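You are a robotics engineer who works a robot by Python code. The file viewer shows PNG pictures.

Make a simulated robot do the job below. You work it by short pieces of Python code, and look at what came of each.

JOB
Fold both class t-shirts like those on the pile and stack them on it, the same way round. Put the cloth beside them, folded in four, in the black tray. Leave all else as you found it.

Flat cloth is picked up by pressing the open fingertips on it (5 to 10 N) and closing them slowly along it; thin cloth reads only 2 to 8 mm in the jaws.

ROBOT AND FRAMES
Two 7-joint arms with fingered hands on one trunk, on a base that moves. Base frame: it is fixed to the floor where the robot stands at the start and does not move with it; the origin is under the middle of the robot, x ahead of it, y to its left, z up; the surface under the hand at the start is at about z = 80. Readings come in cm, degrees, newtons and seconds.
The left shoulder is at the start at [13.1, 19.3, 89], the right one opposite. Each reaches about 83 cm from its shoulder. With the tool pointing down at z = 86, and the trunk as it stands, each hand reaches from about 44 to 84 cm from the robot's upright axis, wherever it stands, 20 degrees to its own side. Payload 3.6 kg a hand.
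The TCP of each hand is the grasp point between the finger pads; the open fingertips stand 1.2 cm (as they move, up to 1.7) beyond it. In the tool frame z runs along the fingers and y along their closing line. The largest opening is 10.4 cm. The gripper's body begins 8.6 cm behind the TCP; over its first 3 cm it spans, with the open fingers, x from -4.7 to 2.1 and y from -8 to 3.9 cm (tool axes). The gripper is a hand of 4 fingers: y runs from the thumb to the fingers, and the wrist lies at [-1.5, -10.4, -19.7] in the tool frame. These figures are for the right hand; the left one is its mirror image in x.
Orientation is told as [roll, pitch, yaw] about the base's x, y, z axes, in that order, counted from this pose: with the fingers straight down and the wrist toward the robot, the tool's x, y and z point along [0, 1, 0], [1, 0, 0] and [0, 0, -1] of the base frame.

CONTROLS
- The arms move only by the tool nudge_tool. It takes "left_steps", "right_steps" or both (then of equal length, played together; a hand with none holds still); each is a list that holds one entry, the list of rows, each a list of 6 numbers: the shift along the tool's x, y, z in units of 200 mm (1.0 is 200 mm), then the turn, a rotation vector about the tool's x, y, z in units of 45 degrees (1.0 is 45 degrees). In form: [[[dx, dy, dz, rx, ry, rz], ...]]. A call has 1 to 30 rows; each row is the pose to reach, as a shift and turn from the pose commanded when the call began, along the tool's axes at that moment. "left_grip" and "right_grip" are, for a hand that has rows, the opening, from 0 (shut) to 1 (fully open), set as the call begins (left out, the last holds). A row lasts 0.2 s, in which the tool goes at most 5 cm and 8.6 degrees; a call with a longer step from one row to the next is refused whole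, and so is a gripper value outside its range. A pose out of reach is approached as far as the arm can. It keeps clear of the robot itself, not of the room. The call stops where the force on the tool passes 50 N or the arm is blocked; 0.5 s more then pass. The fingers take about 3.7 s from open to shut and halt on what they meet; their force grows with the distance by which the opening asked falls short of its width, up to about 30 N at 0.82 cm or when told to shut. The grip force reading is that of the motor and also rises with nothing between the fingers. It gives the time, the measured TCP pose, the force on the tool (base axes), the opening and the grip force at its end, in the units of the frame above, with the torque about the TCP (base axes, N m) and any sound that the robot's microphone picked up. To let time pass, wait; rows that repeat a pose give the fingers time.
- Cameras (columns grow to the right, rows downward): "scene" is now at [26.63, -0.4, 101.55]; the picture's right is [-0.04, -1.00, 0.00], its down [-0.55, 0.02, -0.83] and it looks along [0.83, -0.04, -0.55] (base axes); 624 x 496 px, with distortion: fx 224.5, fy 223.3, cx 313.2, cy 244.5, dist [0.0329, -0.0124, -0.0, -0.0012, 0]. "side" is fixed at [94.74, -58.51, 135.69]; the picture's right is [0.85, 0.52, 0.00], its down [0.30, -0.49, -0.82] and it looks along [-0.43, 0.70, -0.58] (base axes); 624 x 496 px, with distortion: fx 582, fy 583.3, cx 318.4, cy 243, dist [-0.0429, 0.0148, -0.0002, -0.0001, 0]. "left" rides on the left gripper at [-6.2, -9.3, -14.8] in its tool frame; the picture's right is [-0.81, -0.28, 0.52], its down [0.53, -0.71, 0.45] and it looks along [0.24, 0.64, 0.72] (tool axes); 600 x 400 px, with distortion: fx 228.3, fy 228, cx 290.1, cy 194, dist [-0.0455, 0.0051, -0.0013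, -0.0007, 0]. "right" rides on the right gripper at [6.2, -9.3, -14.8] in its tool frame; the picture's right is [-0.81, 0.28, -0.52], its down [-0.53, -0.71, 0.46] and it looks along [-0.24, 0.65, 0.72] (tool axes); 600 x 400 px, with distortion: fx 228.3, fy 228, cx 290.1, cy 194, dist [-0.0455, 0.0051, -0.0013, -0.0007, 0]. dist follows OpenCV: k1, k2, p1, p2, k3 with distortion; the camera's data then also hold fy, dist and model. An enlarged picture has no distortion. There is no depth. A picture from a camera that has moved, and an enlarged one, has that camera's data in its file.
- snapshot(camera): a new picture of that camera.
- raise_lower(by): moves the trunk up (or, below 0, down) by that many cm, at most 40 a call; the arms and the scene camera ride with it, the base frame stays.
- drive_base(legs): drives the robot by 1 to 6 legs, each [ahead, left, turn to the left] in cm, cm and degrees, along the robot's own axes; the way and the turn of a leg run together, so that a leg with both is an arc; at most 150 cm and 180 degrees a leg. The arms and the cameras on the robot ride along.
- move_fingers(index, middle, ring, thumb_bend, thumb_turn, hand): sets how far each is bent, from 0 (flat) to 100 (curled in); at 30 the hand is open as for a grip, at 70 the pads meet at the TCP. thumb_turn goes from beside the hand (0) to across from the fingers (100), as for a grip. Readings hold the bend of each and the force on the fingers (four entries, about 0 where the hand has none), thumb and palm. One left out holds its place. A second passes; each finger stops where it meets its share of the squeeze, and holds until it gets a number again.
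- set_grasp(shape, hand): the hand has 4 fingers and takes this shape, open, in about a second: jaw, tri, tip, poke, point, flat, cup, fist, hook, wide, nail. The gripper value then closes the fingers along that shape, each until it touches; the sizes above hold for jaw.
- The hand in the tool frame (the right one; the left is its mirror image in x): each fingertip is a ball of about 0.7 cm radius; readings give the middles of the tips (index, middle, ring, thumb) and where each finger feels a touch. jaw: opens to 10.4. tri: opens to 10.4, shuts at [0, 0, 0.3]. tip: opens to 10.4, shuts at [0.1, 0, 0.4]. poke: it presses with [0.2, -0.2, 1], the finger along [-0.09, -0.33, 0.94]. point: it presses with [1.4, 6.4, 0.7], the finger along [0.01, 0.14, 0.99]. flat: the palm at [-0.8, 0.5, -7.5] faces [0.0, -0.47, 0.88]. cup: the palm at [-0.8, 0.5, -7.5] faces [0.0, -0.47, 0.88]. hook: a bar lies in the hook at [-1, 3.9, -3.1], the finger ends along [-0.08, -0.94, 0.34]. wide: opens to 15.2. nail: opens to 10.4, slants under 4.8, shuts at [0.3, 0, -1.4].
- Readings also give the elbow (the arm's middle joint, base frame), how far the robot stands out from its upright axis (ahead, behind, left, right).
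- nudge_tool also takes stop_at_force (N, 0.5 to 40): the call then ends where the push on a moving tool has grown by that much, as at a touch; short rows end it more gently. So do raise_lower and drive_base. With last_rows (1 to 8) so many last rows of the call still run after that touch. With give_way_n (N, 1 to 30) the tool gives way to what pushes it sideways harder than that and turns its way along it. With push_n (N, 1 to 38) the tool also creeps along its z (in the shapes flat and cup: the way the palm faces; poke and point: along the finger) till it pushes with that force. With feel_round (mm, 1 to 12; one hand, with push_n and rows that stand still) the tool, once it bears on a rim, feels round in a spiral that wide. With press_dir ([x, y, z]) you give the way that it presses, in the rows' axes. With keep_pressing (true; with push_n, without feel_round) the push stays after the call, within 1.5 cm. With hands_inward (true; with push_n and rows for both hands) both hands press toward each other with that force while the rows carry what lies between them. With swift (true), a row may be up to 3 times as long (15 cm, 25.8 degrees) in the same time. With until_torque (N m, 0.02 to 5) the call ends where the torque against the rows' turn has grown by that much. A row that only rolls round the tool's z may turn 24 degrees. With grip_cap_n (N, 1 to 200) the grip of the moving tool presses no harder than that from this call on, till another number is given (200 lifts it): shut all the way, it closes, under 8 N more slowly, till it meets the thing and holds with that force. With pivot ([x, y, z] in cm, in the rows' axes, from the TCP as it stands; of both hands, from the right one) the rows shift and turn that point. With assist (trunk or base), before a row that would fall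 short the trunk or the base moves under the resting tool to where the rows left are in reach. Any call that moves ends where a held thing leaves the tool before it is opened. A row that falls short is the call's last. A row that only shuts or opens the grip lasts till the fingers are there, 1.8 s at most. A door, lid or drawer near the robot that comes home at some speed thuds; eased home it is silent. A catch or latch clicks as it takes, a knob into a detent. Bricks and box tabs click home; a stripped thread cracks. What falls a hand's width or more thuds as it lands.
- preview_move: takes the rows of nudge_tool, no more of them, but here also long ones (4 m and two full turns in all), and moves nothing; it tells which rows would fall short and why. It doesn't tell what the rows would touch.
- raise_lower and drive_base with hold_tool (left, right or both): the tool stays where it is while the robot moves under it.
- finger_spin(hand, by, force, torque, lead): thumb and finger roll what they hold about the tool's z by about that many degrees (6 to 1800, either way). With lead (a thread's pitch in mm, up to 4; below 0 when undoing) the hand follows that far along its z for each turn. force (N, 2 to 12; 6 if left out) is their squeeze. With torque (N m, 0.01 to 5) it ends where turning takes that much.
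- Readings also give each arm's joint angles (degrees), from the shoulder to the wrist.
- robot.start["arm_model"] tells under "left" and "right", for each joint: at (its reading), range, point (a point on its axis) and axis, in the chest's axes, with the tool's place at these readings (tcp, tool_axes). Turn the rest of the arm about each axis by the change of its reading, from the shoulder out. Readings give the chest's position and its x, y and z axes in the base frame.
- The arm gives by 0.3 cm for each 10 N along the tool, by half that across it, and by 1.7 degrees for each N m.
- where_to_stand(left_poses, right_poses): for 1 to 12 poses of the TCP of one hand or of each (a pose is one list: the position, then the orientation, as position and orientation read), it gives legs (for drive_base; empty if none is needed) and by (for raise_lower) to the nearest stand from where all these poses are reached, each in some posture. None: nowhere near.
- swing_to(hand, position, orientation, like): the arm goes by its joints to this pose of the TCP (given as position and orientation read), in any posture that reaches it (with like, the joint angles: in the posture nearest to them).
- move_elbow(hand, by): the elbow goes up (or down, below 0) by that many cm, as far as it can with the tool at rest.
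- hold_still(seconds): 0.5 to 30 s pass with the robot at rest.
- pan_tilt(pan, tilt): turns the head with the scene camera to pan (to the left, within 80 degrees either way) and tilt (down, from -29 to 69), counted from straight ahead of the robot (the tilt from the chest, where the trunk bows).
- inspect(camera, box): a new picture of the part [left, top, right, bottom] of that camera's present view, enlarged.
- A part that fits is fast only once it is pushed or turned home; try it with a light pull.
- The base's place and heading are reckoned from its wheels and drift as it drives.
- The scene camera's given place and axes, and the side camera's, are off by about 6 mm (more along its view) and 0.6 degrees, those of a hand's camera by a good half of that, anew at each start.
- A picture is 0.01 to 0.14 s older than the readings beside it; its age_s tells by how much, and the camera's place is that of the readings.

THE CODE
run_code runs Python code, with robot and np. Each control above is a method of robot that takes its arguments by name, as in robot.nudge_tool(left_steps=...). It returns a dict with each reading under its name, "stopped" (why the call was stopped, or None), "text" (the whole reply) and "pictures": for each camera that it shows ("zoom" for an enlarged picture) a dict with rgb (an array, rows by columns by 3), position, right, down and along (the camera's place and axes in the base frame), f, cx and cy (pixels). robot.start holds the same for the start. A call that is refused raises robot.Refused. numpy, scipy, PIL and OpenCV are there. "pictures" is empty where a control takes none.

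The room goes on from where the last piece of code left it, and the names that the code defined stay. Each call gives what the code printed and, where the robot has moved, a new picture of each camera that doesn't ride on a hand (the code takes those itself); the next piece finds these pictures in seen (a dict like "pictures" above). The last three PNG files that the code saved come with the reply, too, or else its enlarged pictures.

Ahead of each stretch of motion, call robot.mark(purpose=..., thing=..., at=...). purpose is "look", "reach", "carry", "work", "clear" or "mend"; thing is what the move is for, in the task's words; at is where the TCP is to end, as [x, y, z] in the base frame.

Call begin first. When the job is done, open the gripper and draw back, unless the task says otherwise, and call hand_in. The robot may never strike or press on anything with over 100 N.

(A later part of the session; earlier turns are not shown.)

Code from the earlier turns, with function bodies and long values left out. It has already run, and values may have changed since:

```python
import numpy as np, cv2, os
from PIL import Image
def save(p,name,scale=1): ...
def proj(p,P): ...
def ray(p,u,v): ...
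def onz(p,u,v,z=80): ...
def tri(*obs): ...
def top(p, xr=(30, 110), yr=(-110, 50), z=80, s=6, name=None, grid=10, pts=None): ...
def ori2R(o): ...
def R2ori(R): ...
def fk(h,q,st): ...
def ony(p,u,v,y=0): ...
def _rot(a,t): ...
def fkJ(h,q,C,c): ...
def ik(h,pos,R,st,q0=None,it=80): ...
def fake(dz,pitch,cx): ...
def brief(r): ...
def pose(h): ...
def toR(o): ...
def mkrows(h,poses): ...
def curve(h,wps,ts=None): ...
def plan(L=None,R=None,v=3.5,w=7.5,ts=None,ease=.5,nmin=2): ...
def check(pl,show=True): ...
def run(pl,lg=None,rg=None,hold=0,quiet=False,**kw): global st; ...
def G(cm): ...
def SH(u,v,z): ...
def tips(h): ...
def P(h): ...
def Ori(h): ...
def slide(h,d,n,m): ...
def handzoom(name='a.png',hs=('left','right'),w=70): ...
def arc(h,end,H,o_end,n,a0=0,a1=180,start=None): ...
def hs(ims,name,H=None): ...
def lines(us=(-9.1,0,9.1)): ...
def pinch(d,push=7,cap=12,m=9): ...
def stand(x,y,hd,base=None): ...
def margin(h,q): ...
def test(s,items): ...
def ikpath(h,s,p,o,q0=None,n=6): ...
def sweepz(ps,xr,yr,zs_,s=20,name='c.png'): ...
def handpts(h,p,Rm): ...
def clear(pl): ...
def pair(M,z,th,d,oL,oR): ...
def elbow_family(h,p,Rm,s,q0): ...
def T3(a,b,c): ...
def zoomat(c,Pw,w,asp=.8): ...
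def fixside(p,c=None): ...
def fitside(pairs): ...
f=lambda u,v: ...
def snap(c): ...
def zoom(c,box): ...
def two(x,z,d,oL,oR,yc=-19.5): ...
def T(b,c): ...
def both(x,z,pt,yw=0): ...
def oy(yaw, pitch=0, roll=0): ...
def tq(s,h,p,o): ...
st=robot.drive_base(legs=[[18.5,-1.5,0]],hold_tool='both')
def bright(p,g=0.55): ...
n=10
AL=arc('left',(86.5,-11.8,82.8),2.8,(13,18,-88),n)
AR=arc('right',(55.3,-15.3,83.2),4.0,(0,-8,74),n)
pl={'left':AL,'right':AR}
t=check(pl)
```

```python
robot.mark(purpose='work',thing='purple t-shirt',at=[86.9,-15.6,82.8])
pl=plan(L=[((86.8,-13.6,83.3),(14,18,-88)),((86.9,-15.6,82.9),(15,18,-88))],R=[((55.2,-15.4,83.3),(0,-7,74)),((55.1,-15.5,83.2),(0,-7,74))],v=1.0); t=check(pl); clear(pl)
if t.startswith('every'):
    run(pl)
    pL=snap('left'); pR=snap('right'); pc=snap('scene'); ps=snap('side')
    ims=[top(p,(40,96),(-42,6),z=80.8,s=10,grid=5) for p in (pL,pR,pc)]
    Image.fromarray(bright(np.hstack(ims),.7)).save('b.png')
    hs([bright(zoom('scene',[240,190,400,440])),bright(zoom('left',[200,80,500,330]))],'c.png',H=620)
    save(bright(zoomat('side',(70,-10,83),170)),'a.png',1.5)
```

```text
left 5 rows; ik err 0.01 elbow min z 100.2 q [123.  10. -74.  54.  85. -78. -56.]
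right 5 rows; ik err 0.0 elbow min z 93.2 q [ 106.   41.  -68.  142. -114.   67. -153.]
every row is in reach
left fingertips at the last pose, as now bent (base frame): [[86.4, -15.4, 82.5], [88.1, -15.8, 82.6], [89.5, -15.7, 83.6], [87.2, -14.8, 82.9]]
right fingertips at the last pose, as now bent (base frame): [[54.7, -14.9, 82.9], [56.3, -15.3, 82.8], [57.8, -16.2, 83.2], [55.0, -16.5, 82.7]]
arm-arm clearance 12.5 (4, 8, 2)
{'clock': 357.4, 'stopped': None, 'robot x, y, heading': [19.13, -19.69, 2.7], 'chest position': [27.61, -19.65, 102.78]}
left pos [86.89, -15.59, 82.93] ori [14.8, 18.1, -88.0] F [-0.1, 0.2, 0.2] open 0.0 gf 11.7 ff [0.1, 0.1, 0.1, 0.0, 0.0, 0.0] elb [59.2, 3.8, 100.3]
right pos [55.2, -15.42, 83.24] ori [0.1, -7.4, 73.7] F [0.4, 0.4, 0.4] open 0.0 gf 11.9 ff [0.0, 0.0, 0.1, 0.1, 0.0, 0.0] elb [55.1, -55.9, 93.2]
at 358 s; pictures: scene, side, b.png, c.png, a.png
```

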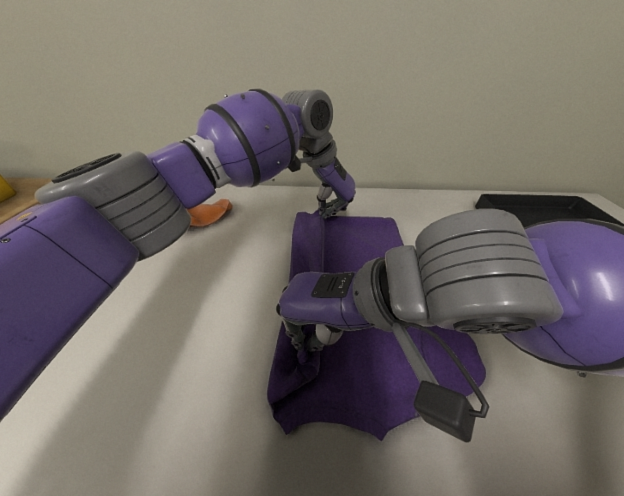

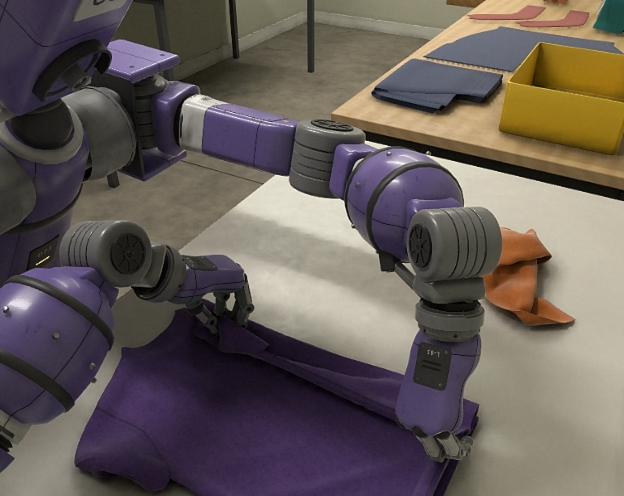

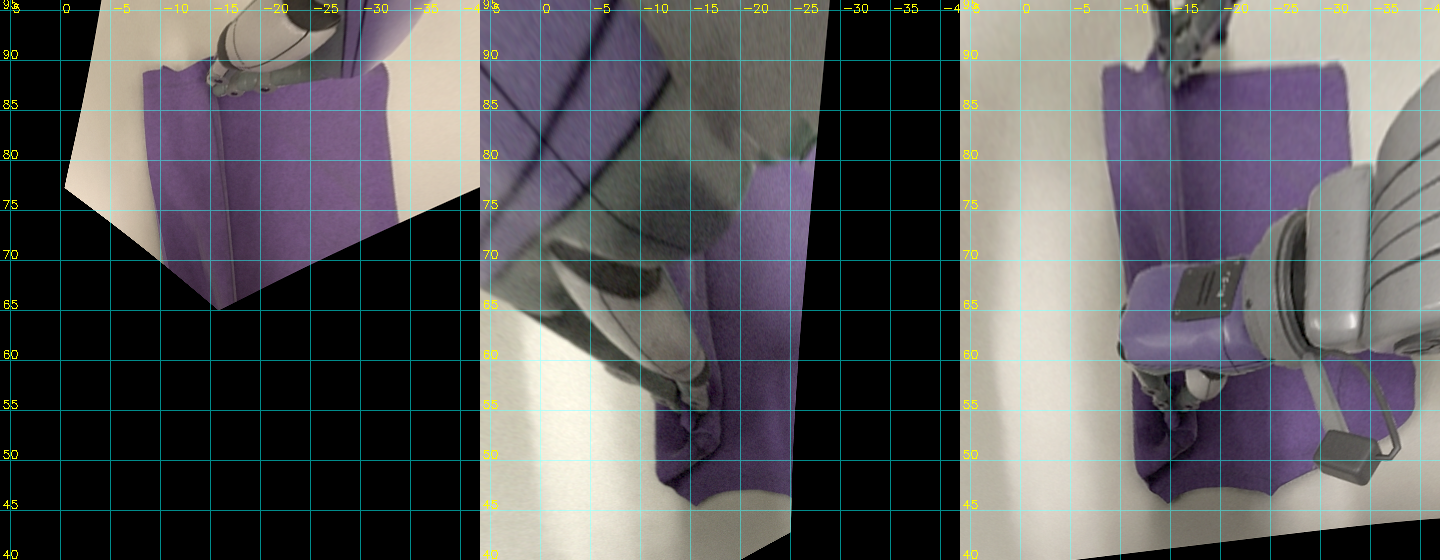

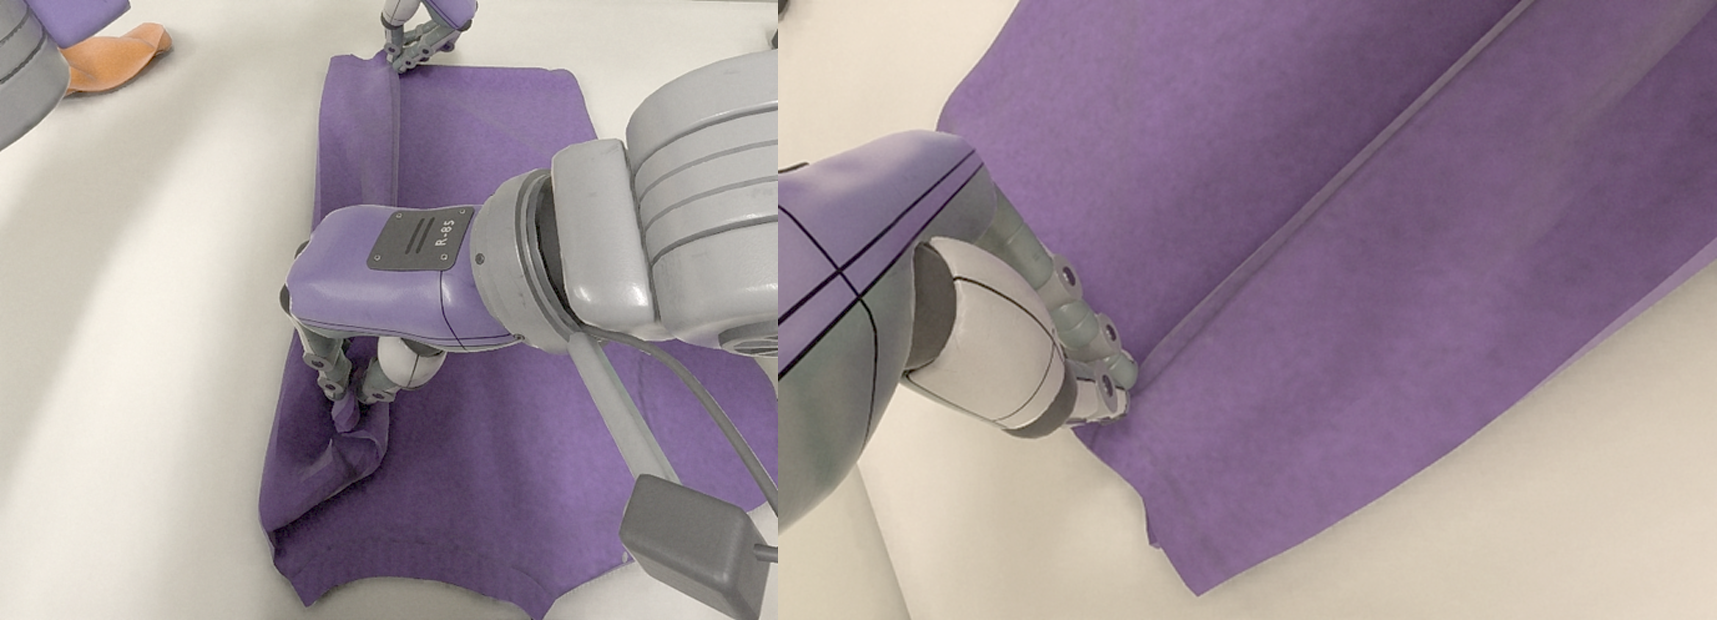

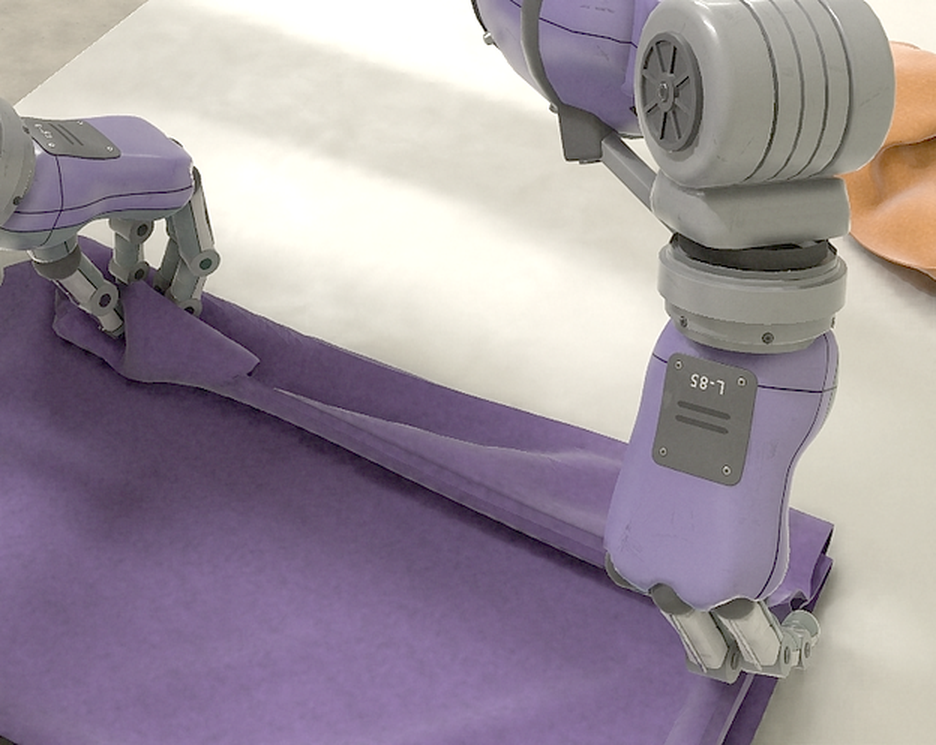

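```python
robot.mark(purpose='clear',thing='purple t-shirt',at=[56,-25,89])
pl=plan(L=[((86.9,-18.5,83.2),(15,12,-88)),((86.9,-21,84.2),(14,8,-86)),((87,-24,88),(13,0,-84))],R=[((55.5,-19,83.3),(0,-1,72)),((55.8,-22,84.2),(0,3,70)),((56.5,-25,89),(0,6,66))],v=1.6)
t=check(pl); clear(pl)
if t.startswith('every'):
    run({h:[pose(h)]*2 for h in ('left','right')},lg=G(2.5),rg=G(2.8),quiet=True)
    run(pl)
    pL=snap('left'); pR=snap('right'); pc=snap('scene'); ps=snap('side')
    ims=[top(p,(40,96),(-42,6),z=80.8,s=10,grid=5) for p in (pL,pR,pc)]
    Image.fromarray(bright(np.hstack(ims),.7)).save('b.png')
    hs([bright(zoom('scene',[240,190,400,440])),bright(pR)],'c.png',H=620)
    save(bright(zoomat('side',(68,-12,83),170)),'a.png',1.5)
```

```text
left 10 rows; ik err 0.02 elbow min z 99.6 q [123.   5. -66.  51.  90. -71. -50.]
right 10 rows; ik err 0.05 elbow min z 93.6 q [ 118.   51.  -60.  140.  -89.   81. -155.]
every row is in reach
left fingertips at the last pose, as now bent (base frame): [[86.5, -23.9, 87.6], [88.2, -24.2, 87.8], [89.6, -23.7, 88.6], [87.2, -23.3, 87.8]]
right fingertips at the last pose, as now bent (base frame): [[56.1, -24.5, 88.6], [57.6, -25.2, 88.5], [59.1, -26.2, 89.0], [56.1, -26.1, 88.7]]
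arm-arm clearance 12.6 (0, 8, 2)
{'clock': 361.4, 'stopped': None, 'robot x, y, heading': [19.13, -19.69, 2.7], 'chest position': [27.62, -19.66, 102.79]}
left pos [87.01, -24.03, 88.04] ori [12.9, -0.3, -83.8] F [-0.2, 0.2, 0.0] open 2.46 gf 0.1 ff [0.1, 0.1, 0.0, 0.0, 0.1, 0.0] elb [59.5, 1.5, 100.4]
right pos [56.56, -24.95, 89.0] ori [-0.1, 5.8, 66.6] F [0.1, 0.1, 0.1] open 2.82 gf 0.0 ff [0.0, 0.0, 0.0, 0.0, 0.0, 0.1] elb [52.9, -60.4, 99.7]
at 361 s; pictures: scene, side, b.png, c.png, a.png
```

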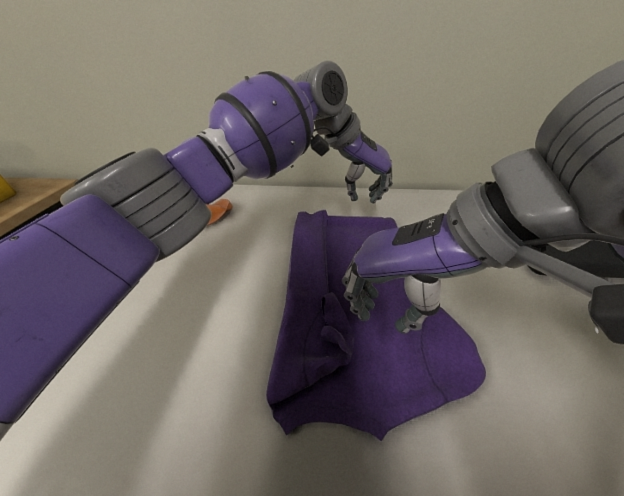

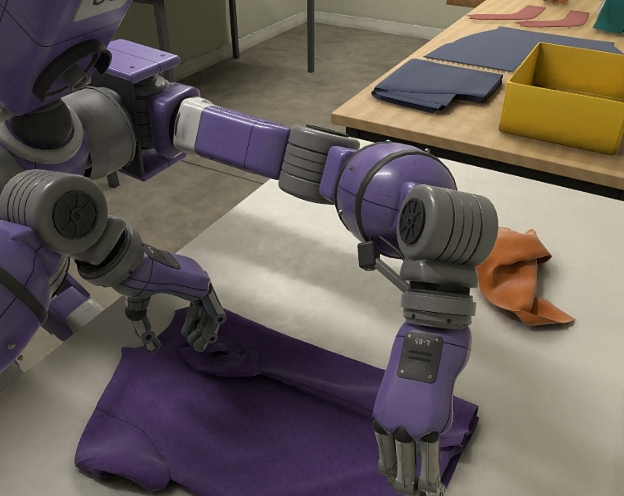

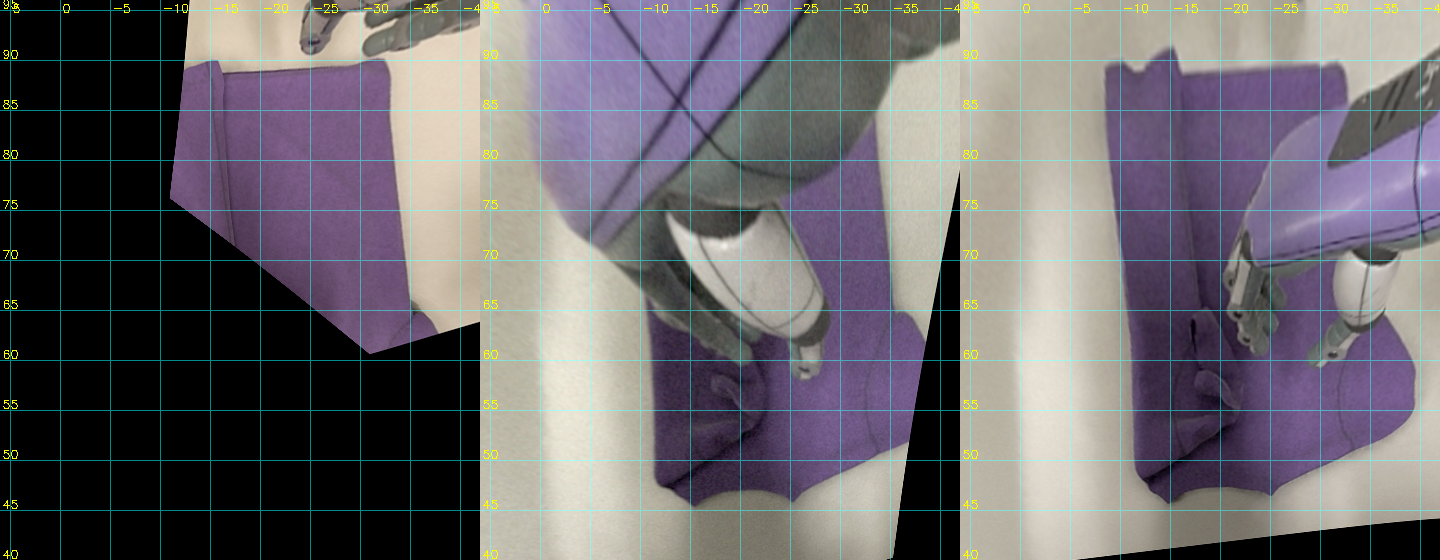

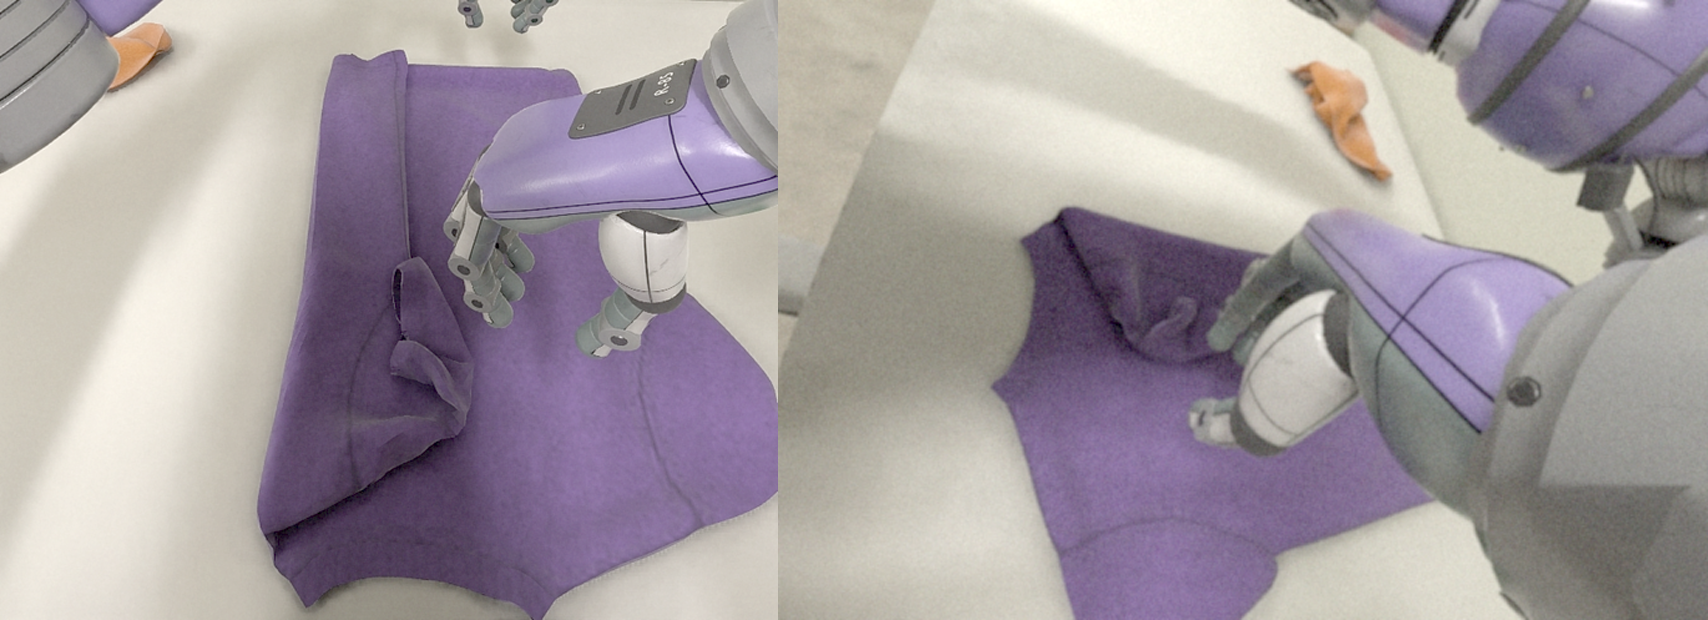

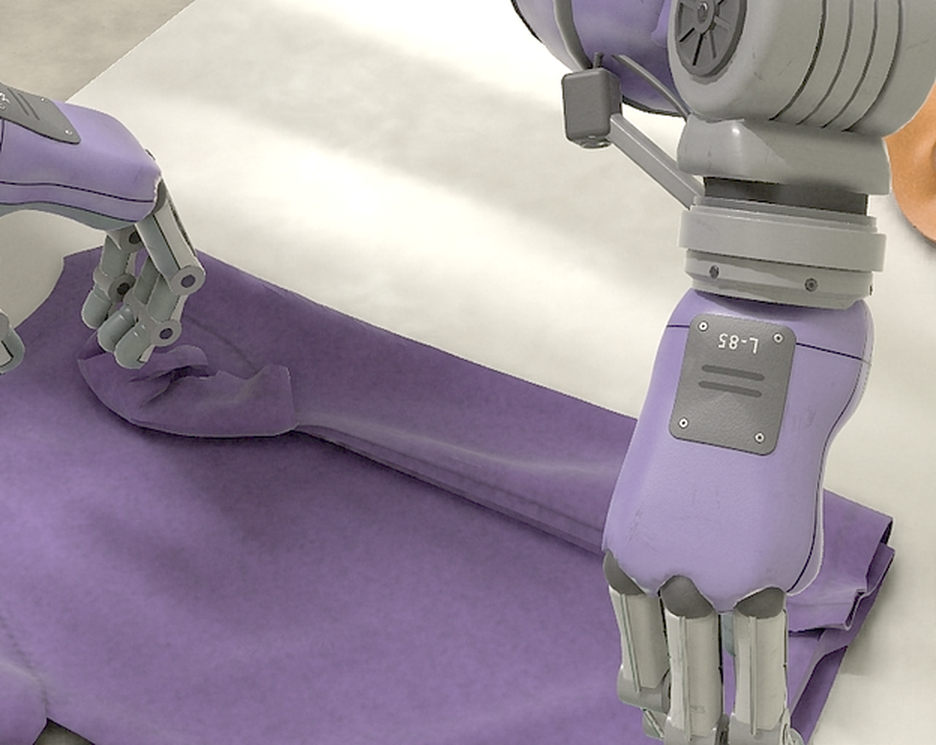

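```python
Z1=zoomat('scene',(57,-19,82),45); Z2=zoomat('side',(57,-19,82),50); Z3=zoomat('right',(57,-19,82),55)
print([z['rgb'].shape for z in (Z1,Z2,Z3)])
Image.fromarray(np.hstack([bright(z)[:480,:600] if z['rgb'].shape[0]>=480 else np.pad(bright(z),((0,480-z['rgb'].shape[0]),(0,0),(0,0)))[:, :600] for z in (Z1,Z2,Z3)])).save('a.png')
```

```text
[(497, 624, 3), (497, 624, 3), (396, 600, 3)]
at 361 s; pictures: a.png
```

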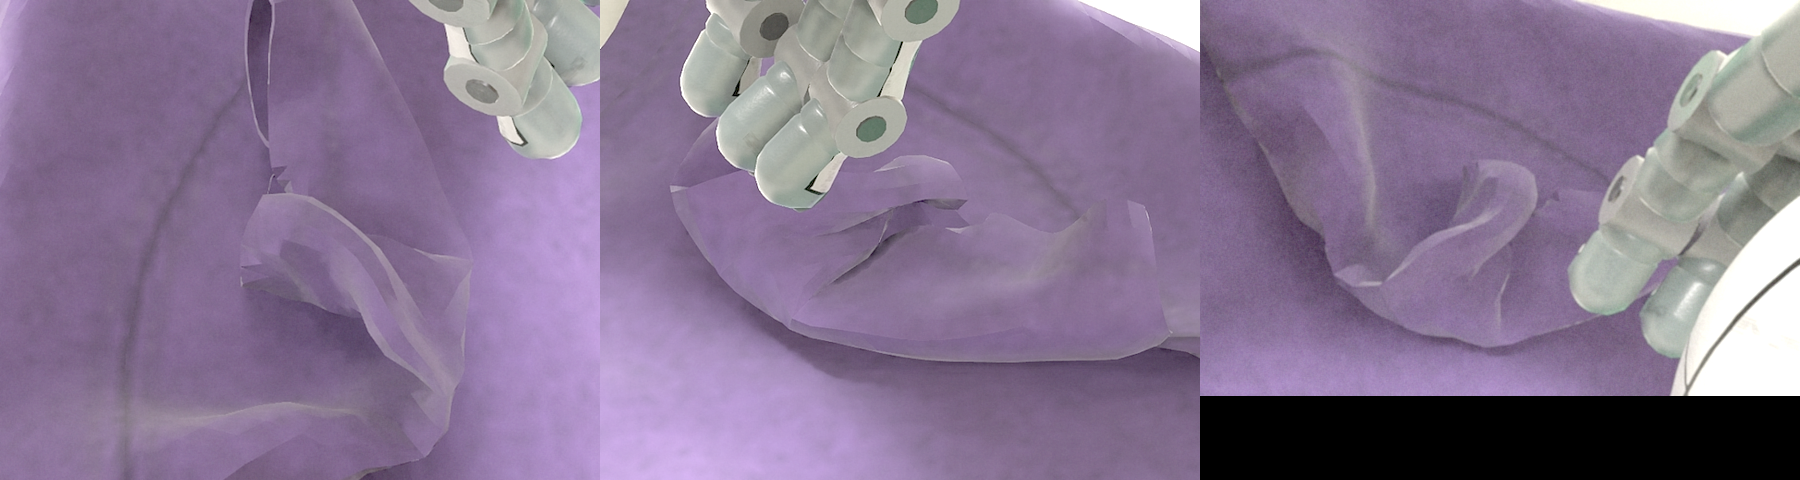

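```python
print(tri((Z1,243,270),(Z3,270,165)))
print(tri((Z1,275,197),(Z3,333,175)))
print(tri((Z1,275,197),(Z2,350,165)))
print(tri((Z1,430,455),(Z3,135,273)))
print(tri((Z1,470,265),(Z3,295,345)))
print(tri((Z1,470,265),(Z2,190,325)))
print(tri((Z1,128,420),(Z3,120,52)))
```

```text
(array([ 56.6 , -17.65,  81.19]), [0.2, 0.2])
(array([ 57.85, -18.16,  82.27]), [0.09, 0.09])
(array([ 57.25, -18.06,  83.72]), [0.11, 0.11])
(array([ 53.1 , -21.5 ,  82.03]), [0.18, 0.18])
(array([ 57.56, -22.42,  80.81]), [0.12, 0.12])
(array([ 56.71, -22.21,  82.7 ]), [0.06, 0.06])
(array([ 52.4 , -15.97,  82.68]), [0.56, 0.56])
at 361 s; pictures: none, as the robot has not moved
```

```python
def tq2(s,h,p,o):
    q,e,Pp=ik(h,np.array(p,float),ori2R(o),s,st[h+'_joint angles']); return f"{h[0]} {p} {o} e{e:.1f} m{int(margin(h,q))} q{q.round(0).astype(int).tolist()} elb{Pp[3].round(0).tolist()}"
for S in [(19,-30,3),(19,-34,3),(19,-26,-10),(18,-22,-20),(19,-30,-10)]:
    s=stand(*S); print(S)
    for it in [('right',(56.5,-37.7,81.8),(0,0,70)),('right',(56.5,-37.7,81.8),(0,0,55)),('right',(55.5,-23,83),(0,15,80)),('left',(86.8,-31.2,81.8),(3,0,-86)),('left',(86.3,-19,83),(12,-15,-86))]:
        print('  ',tq2(s,*it))
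def tcp_for(h,tip,o,k=1):
    return np.array(tip,float)-ori2R(o)@np.array(st[h+'_fingertips'][k])
o=(0,17,78)
W=[(tcp_for('right',(58.6,-16.6,85.5),o),o),(tcp_for('right',(58.6,-16.2,82.3),o),o)]
print(W)
```

```text
(19, -30, 3)
   r (56.5, -37.7, 81.8) (0, 0, 70) e0.0 m0 q[102, 65, -63, 144, -99, 64, -170] elb[46.0, -75.0, 96.0]
   r (56.5, -37.7, 81.8) (0, 0, 55) e1.7 m0 q[125, 65, -87, 144, -104, 59, -149] elb[48.0, -75.0, 101.0]
   r (55.5, -23, 83) (0, 15, 80) e0.0 m16 q[118, 21, -75, 124, -100, 84, -156] elb[61.0, -56.0, 98.0]
   l (86.8, -31.2, 81.8) (3, 0, -86) e0.0 m23 q[120, 0, -63, 31, 95, -78, -64] elb[59.0, -11.0, 99.0]
   l (86.3, -19, 83) (12, -15, -86) e0.0 m43 q[108, 27, -53, 59, 103, -72, -71] elb[55.0, 3.0, 94.0]
(19, -34, 3)
   r (56.5, -37.7, 81.8) (0, 0, 70) e0.0 m1 q[105, 55, -66, 143, -105, 68, -161] elb[51.0, -76.0, 95.0]
   r (56.5, -37.7, 81.8) (0, 0, 55) e1.2 m0 q[123, 55, -85, 144, -111, 64, -138] elb[52.0, -76.0, 100.0]
   r (55.5, -23, 83) (0, 15, 80) e0.0 m17 q[119, 14, -77, 118, -101, 84, -154] elb[61.0, -56.0, 98.0]
   l (86.8, -31.2, 81.8) (3, 0, -86) e0.0 m29 q[119, 6, -63, 36, 95, -79, -65] elb[59.0, -12.0, 99.0]
   l (86.3, -19, 83) (12, -15, -86) e0.0 m39 q[108, 30, -52, 56, 106, -75, -75] elb[54.0, 0.0, 94.0]
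(19, -26, -10)
   r (56.5, -37.7, 81.8) (0, 0, 70) e1.4 m0 q[156, 50, -122, 137, -92, 34, -172] elb[41.0, -73.0, 111.0]
   r (56.5, -37.7, 81.8) (0, 0, 55) e0.0 m4 q[106, 53, -67, 140, -106, 69, -160] elb[41.0, -73.0, 95.0]
   r (55.5, -23, 83) (0, 15, 80) e0.0 m6 q[119, 13, -77, 118, -97, 83, -166] elb[55.0, -56.0, 98.0]
   l (86.8, -31.2, 81.8) (3, 0, -86) e0.0 m40 q[115, 22, -62, 56, 93, -75, -49] elb[63.0, -5.0, 97.0]
   l (86.3, -19, 83) (12, -15, -86) e0.0 m49 q[101, 46, -50, 76, 105, -66, -61] elb[57.0, 8.0, 93.0]
(18, -22, -20)
   r (56.5, -37.7, 81.8) (0, 0, 70) e2.9 m0 q[170, 23, -147, 124, -164, -13, -98] elb[39.0, -62.0, 120.0]
   r (56.5, -37.7, 81.8) (0, 0, 55) e0.0 m0 q[112, 45, -73, 129, -99, 64, -172] elb[36.0, -71.0, 96.0]
   r (55.5, -23, 83) (0, 15, 80) e5.4 m0 q[124, 14, -79, 112, -95, 77, -172] elb[48.0, -59.0, 100.0]
   l (86.8, -31.2, 81.8) (3, 0, -86) e0.0 m41 q[113, 33, -61, 63, 92, -73, -44] elb[64.0, -3.0, 96.0]
   l (86.3, -19, 83) (12, -15, -86) e0.0 m54 q[97, 58, -48, 83, 106, -60, -58] elb[58.0, 11.0, 94.0]
(19, -30, -10)
   r (56.5, -37.7, 81.8) (0, 0, 70) e0.0 m0 q[113, 45, -75, 134, -99, 64, -172] elb[45.0, -75.0, 97.0]
   r (56.5, -37.7, 81.8) (0, 0, 55) e0.0 m4 q[108, 44, -70, 139, -111, 72, -152] elb[45.0, -74.0, 94.0]
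   r (55.5, -23, 83) (0, 15, 80) e0.0 m8 q[120, 5, -78, 112, -98, 82, -164] elb[56.0, -56.0, 98.0]
   l (86.8, -31.2, 81.8) (3, 0, -86) e0.0 m38 q[114, 28, -61, 60, 94, -76, -51] elb[62.0, -6.0, 96.0]
   l (86.3, -19, 83) (12, -15, -86) e0.0 m46 q[100, 50, -48, 74, 108, -68, -66] elb[56.0, 6.0, 93.0]
[(array([ 57.10821374, -18.23140009,  86.44868724]), (0, 17, 78)), (array([ 57.10821374, -17.83140009,  83.24868724]), (0, 17, 78))]
at 361 s; pictures: none, as the robot has not moved
```

```python
o=(0,17,78); o2=(0,14,74)
W=[(tcp_for('right',(58.6,-17.5,86.0),o),o),(tcp_for('right',(58.6,-16.0,82.4),o),o)]
pl=plan(R=W,v=2.2); t=check(pl); clear(pl)
W2=[(tcp_for('right',(58.7,-21,82.35),o),o),(tcp_for('right',(58.8,-26,82.3),o2),o2),((58,-27.5,87.5),(0,8,70))]
if t.startswith('every'):
    robot.mark(purpose='work',thing='purple t-shirt',at=[58,-27.5,87.5])
    run(pl,quiet=True)
    pl=plan(R=W2,v=1.3); t=check(pl)
    if t.startswith('every'): run(pl)
    hs([bright(zoom('scene',[240,250,420,440])),bright(zoomat('side',(60,-18,83),110))],'c.png',H=620)
```

```text
right 6 rows; ik err 0.03 elbow min z 98.1 q [ 119.   29.  -74.  126.  -96.   85. -160.]
every row is in reach
right fingertips at the last pose, as now bent (base frame): [[57.0, -15.7, 82.3], [58.6, -16.1, 82.3], [60.2, -16.2, 82.7], [56.7, -19.9, 83.7]]
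arm-arm clearance 8.0 (3, 8, 2)
right 19 rows; ik err 0.03 elbow min z 97.9 q [ 117.   56.  -63.  136.  -87.   79. -166.]
every row is in reach
right fingertips at the last pose, as now bent (base frame): [[58.1, -25.4, 86.8], [59.7, -26.0, 86.8], [61.3, -26.4, 87.2], [57.2, -29.7, 87.5]]
{'clock': 367.2, 'stopped': None, 'robot x, y, heading': [19.12, -19.69, 2.7], 'chest position': [27.63, -19.65, 102.7]}
left pos [87.0, -24.02, 88.02] ori [13.0, -0.3, -83.8] F [0.3, 0.1, 0.0] open 2.46 gf 0.1 ff [0.0, 0.0, 0.0, 0.0, 0.0, 0.0] elb [59.5, 1.8, 100.8]
right pos [58.01, -27.5, 87.53] ori [0.4, 8.0, 70.2] F [0.1, 0.0, -0.2] open 2.82 gf 0.1 ff [0.0, 0.0, 0.1, 0.0, 0.0, 0.0] elb [51.1, -62.1, 99.5]
at 367 s; pictures: scene, side, c.png
```

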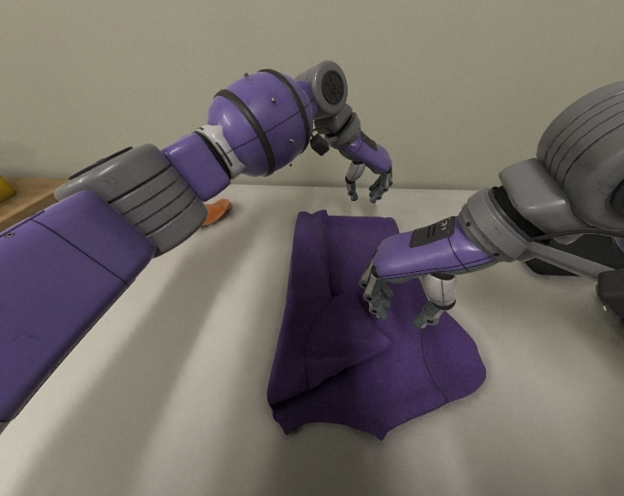

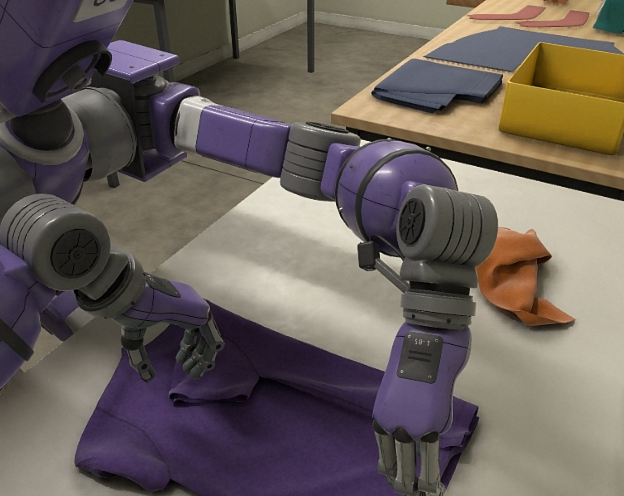

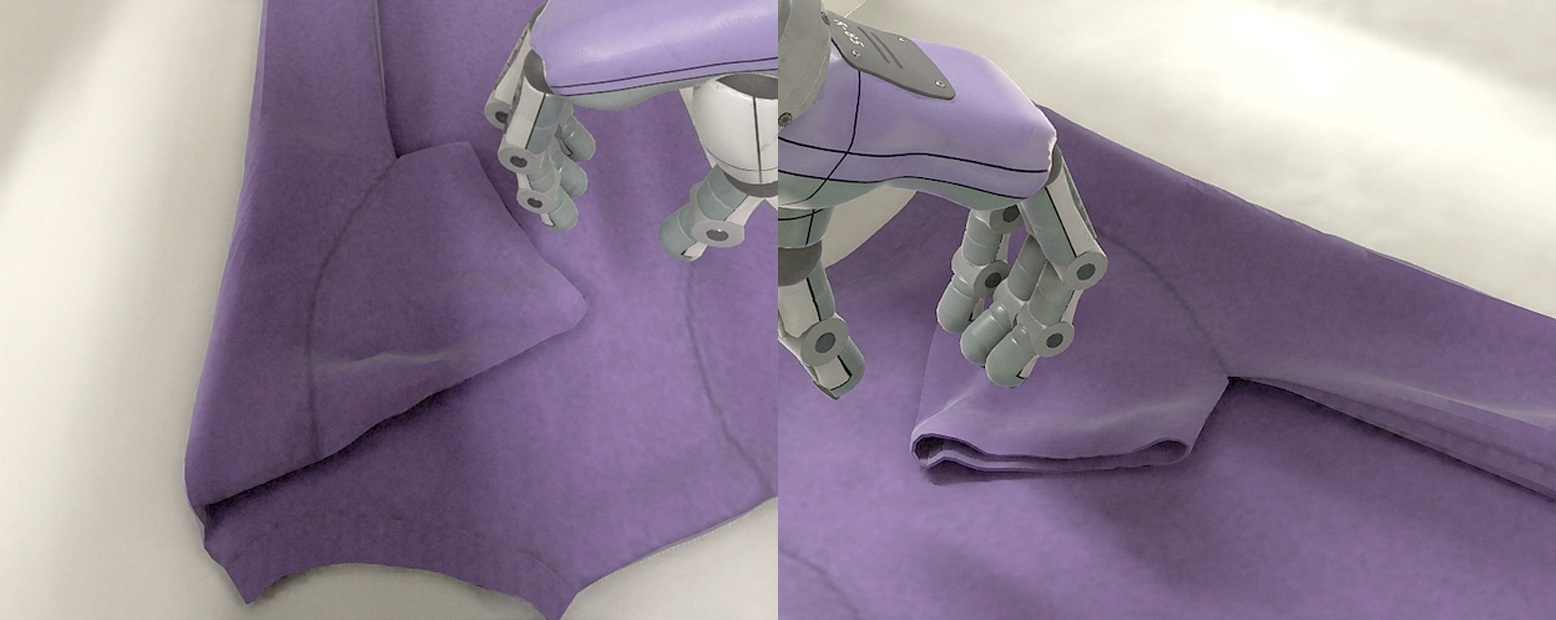

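```python
robot.mark(purpose='reach',thing='purple t-shirt',at=[56.5,-38,87.5])
st=robot.drive_base(legs=[[-1.8,-11,0]]); brief(st)
pL=snap('left'); pR=snap('right'); pc=snap('scene'); ps=snap('side')
ims=[top(p,(40,96),(-48,0),z=80.8,s=10,grid=5) for p in (pL,pR,pc)]
Image.fromarray(bright(np.hstack(ims),.7)).save('b.png')
hs([bright(zoomat('side',(57,-36,82),70)),bright(pR)],'c.png',H=620)
```

```text
{'clock': 369.1, 'stopped': None, 'robot x, y, heading': [18.35, -31.07, 2.8], 'chest position': [26.2, -30.73, 102.7]}
left pos [85.58, -35.13, 88.04] ori [13.0, -0.3, -83.9] F [0.0, 0.3, 0.1] open 2.46 gf 0.0 ff [0.0, 0.0, 0.1, 0.1, 0.0, 0.0] elb [58.1, -9.3, 100.8]
right pos [56.57, -38.61, 87.51] ori [0.4, 8.0, 70.1] F [0.0, 0.0, 0.0] open 2.82 gf 0.0 ff [0.0, 0.1, 0.0, 0.0, 0.0, 0.0] elb [49.6, -73.1, 99.4]
at 369 s; pictures: scene, side, b.png, c.png
```

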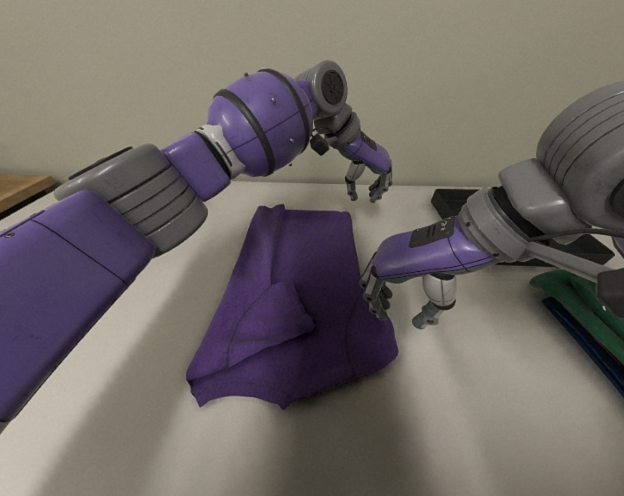

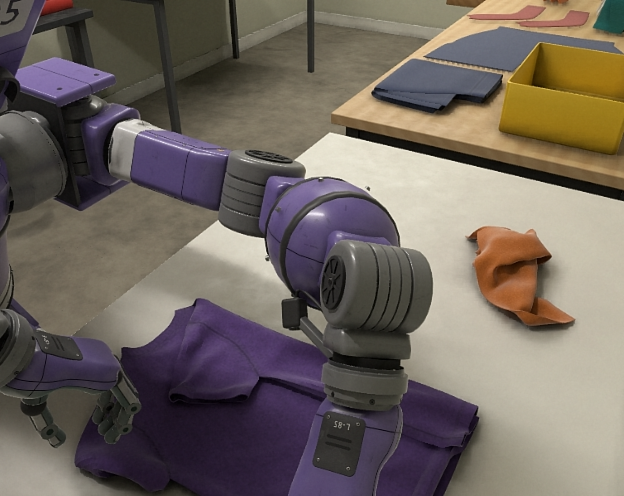

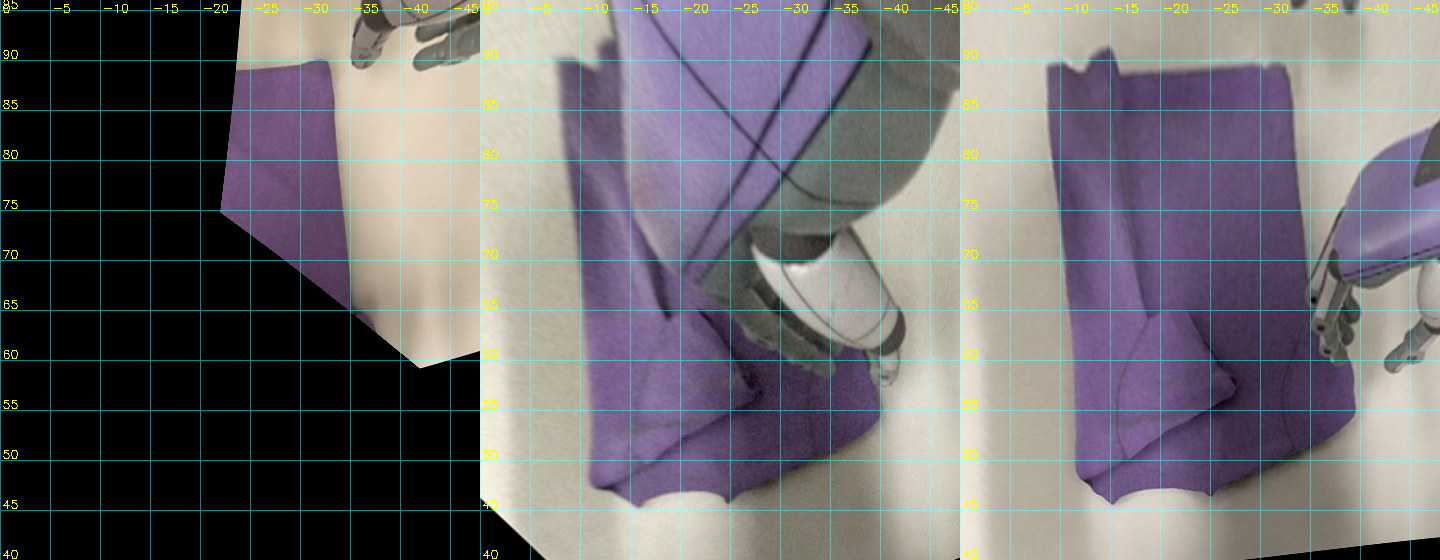

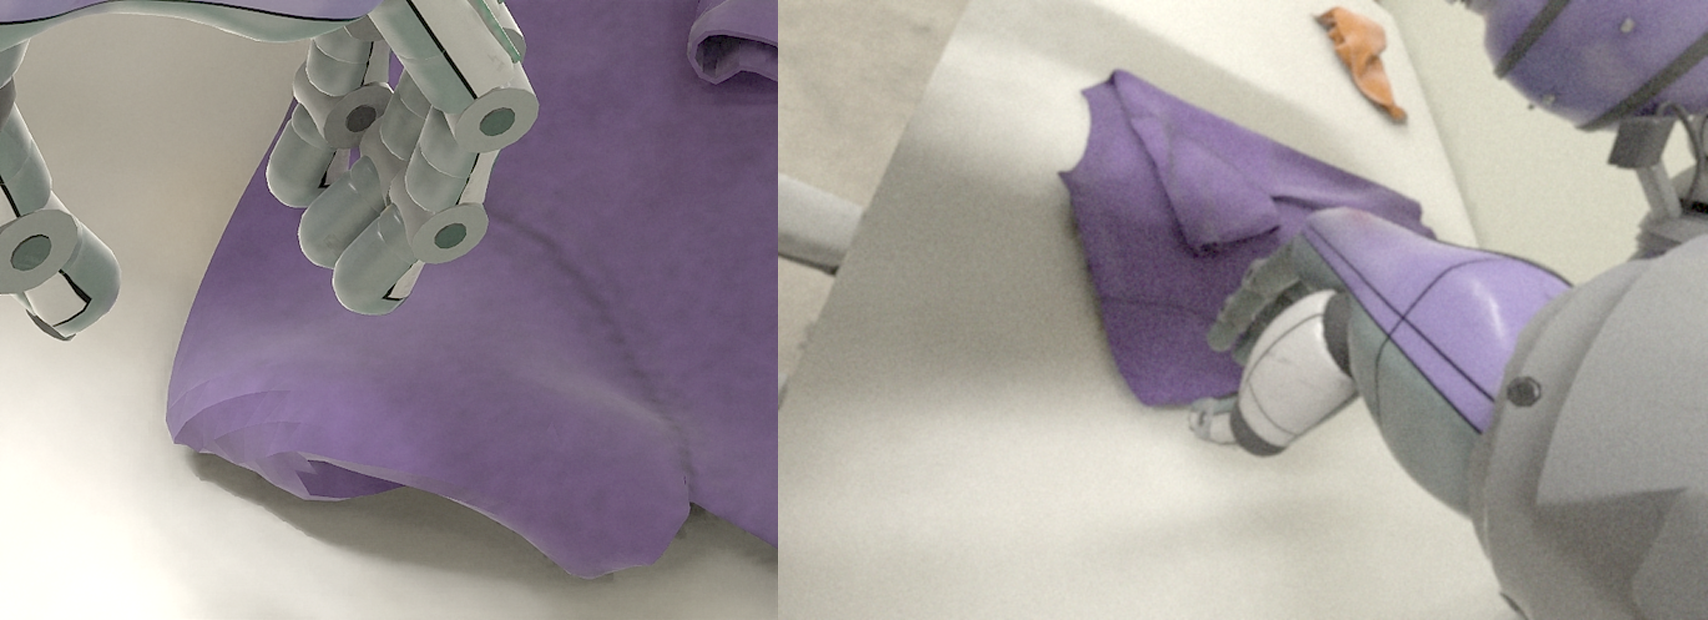

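```python
pl=plan(L=[((86.6,-31.4,84.3),(4,1,-86))],R=[((56.4,-38.3,84.6),(0,-1,68))],v=1.6)
t=check(pl); clear(pl)
if t.startswith('every'):
    robot.mark(purpose='reach',thing='purple t-shirt',at=[56.4,-38.3,84.6])
    run(pl,lg=G(2.8),rg=G(3.3))
    print(st['right_joint angles'],st['left_joint angles'])
    pL=snap('left'); pR=snap('right')
    a=top(pL,(76,96),(-40,-20),z=80.6,s=30,grid=2,pts=tips('left')); b=top(pR,(46,66),(-46,-26),z=81,s=30,grid=2,pts=tips('right'))
    Image.fromarray(bright(np.hstack([a,b]),.7)).save('b.png')
```

```text
left 4 rows; ik err 0.03 elbow min z 100.7 q [125.  -3. -65.  22.  97. -80. -69.]
right 4 rows; ik err 0.04 elbow min z 97.6 q [ 108.   64.  -63.  142.  -95.   66. -168.]
every row is in reach
left fingertips at the last pose, as now bent (base frame): [[86.2, -33.4, 83.8], [87.9, -33.3, 83.9], [89.5, -33.2, 84.5], [86.5, -29.3, 84.0]]
right fingertips at the last pose, as now bent (base frame): [[56.6, -36.1, 84.2], [58.2, -36.7, 84.2], [59.7, -37.3, 84.6], [55.5, -40.4, 84.3]]
arm-arm clearance 15.0 (0, 9, 2)
{'clock': 370.4, 'stopped': None, 'robot x, y, heading': [18.34, -31.1, 2.8], 'chest position': [26.2, -30.74, 102.71]}
left pos [86.53, -31.38, 84.34] ori [4.0, 0.8, -86.2] F [-0.2, 0.0, -0.1] open 2.77 gf 0.0 ff [0.1, 0.0, 0.0, 0.0, 0.1, 0.0] elb [58.0, -14.1, 101.7]
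right pos [56.37, -38.33, 84.67] ori [0.2, -0.8, 67.9] F [0.1, 0.1, 0.2] open 3.19 gf 0.1 ff [0.0, 0.0, 0.0, 0.1, 0.0, 0.0] elb [45.8, -75.9, 97.5]
[108.2, 63.5, -62.2, 141.8, -94.3, 66.1, -167.6] [125.2, -3.0, -63.7, 21.5, 96.5, -79.9, -68.8]
at 370 s; pictures: scene, side, b.png
```

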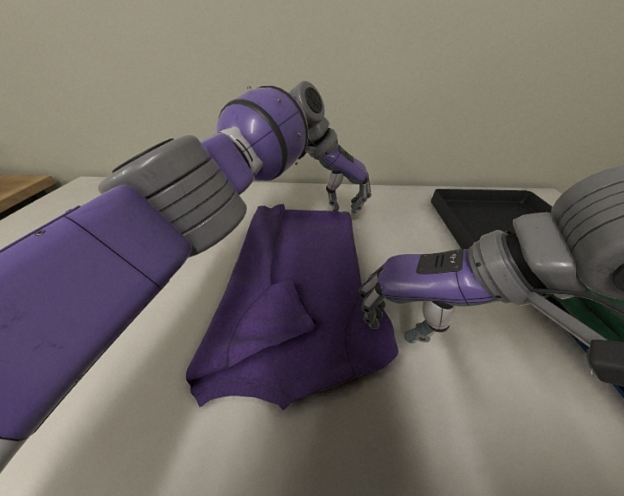

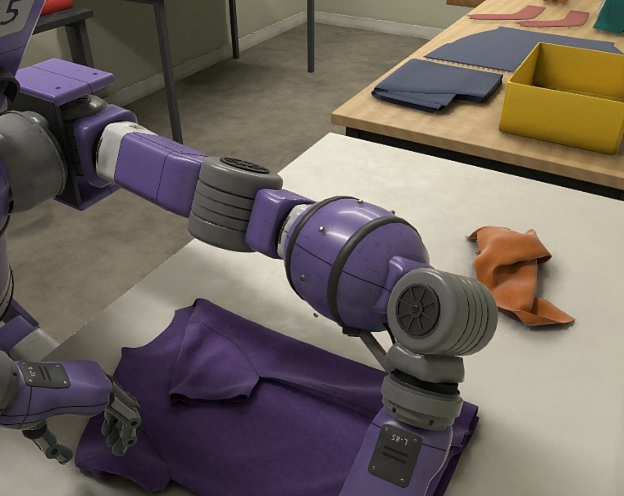

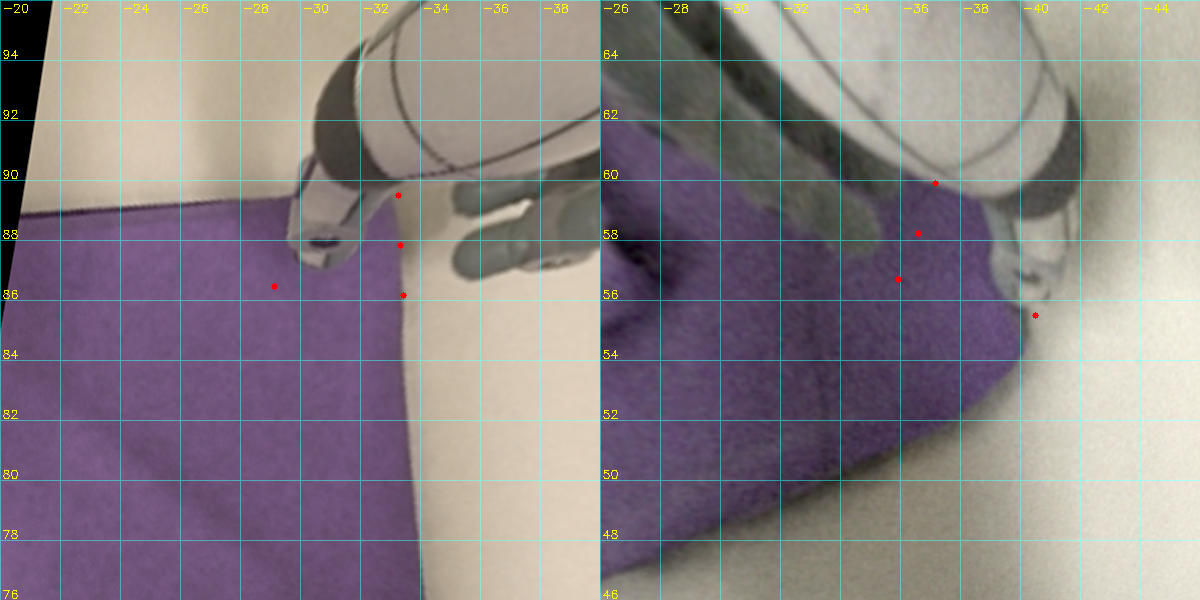

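```python
robot.mark(purpose='reach',thing='purple t-shirt',at=[56.4,-38.7,82.0])
st=robot.move_elbow(hand='right',by=2.5); print(st['right_elbow'],st['right_joint angles'],st['stopped'])
pl=plan(L=[((86.3,-31.9,81.8),(3,1,-86))],R=[((56.5,-38.7,82.1),(0,-2,66))],v=1.2); t=check(pl); clear(pl)
if t.startswith('every'):
    run(pl,quiet=True); print(st['right_elbow'])
    pinch({'left':-1.2,'right':1.3})
    hs([bright(zoom('left',[230,170,390,310])),bright(zoom('right',[190,170,350,310]))],'a.png',H=600)
```

```text
[45.6, -76.3, 99.8] [117.9, 65.4, -73.0, 142.2, -93.8, 61.2, -167.0] None
left 3 rows; ik err 0.01 elbow min z 100.6 q [123.  -4. -64.  20.  96. -78. -70.]
right 3 rows; ik err 0.04 elbow min z 98.8 q [ 114.   68.  -75.  143. -100.   57. -166.]
every row is in reach
left fingertips at the last pose, as now bent (base frame): [[86.0, -34.0, 81.3], [87.7, -33.9, 81.4], [89.3, -33.8, 81.9], [86.2, -29.7, 81.5]]
right fingertips at the last pose, as now bent (base frame): [[56.9, -36.3, 81.8], [58.4, -37.0, 81.7], [60.0, -37.6, 82.1], [55.5, -40.8, 81.7]]
arm-arm clearance 16.2 (0, 7, 2)
[44.4, -76.9, 98.7]
left down [ 86.38 -31.95  81.26] [1.4, 0.2, 6.0] [[86.0, -34.0, 80.8], [87.7, -33.9, 80.9], [89.3, -33.8, 81.4], [86.3, -29.7, 81.0]]
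right down [ 56.48 -38.63  81.54] [0.4, 0.2, 4.5] [[56.9, -36.2, 81.2], [58.4, -37.0, 81.3], [60.0, -37.6, 81.7], [55.5, -40.8, 81.2]]
{'clock': 376.0, 'stopped': None, 'robot x, y, heading': [18.35, -31.1, 2.8], 'chest position': [26.15, -30.74, 102.65]}
left pos [86.29, -30.78, 81.36] ori [3.1, 0.8, -85.9] F [-0.1, -1.6, 7.0] open 0.0 gf 12.7 ff [0.0, 1.4, 0.0, 0.0, 0.0, 0.0] elb [58.1, -13.3, 99.8]
right pos [57.02, -37.47, 81.59] ori [0.1, -2.2, 66.3] F [0.8, 0.4, 6.7] open 0.0 gf 12.8 ff [0.0, 0.0, 0.0, 0.0, 0.0, 0.1] elb [45.8, -76.0, 98.0]
left [[-0.72, 0.31, 0.41], [1.13, 0.41, 0.56], [2.75, -0.11, 0.13], [0.06, -0.89, 0.39]]
right [[0.59, 0.47, 0.52], [-0.96, 0.45, 0.4], [-2.75, -0.05, 0.05], [0.04, -0.97, 0.39]]
at 376 s; pictures: scene, side, a.png
```

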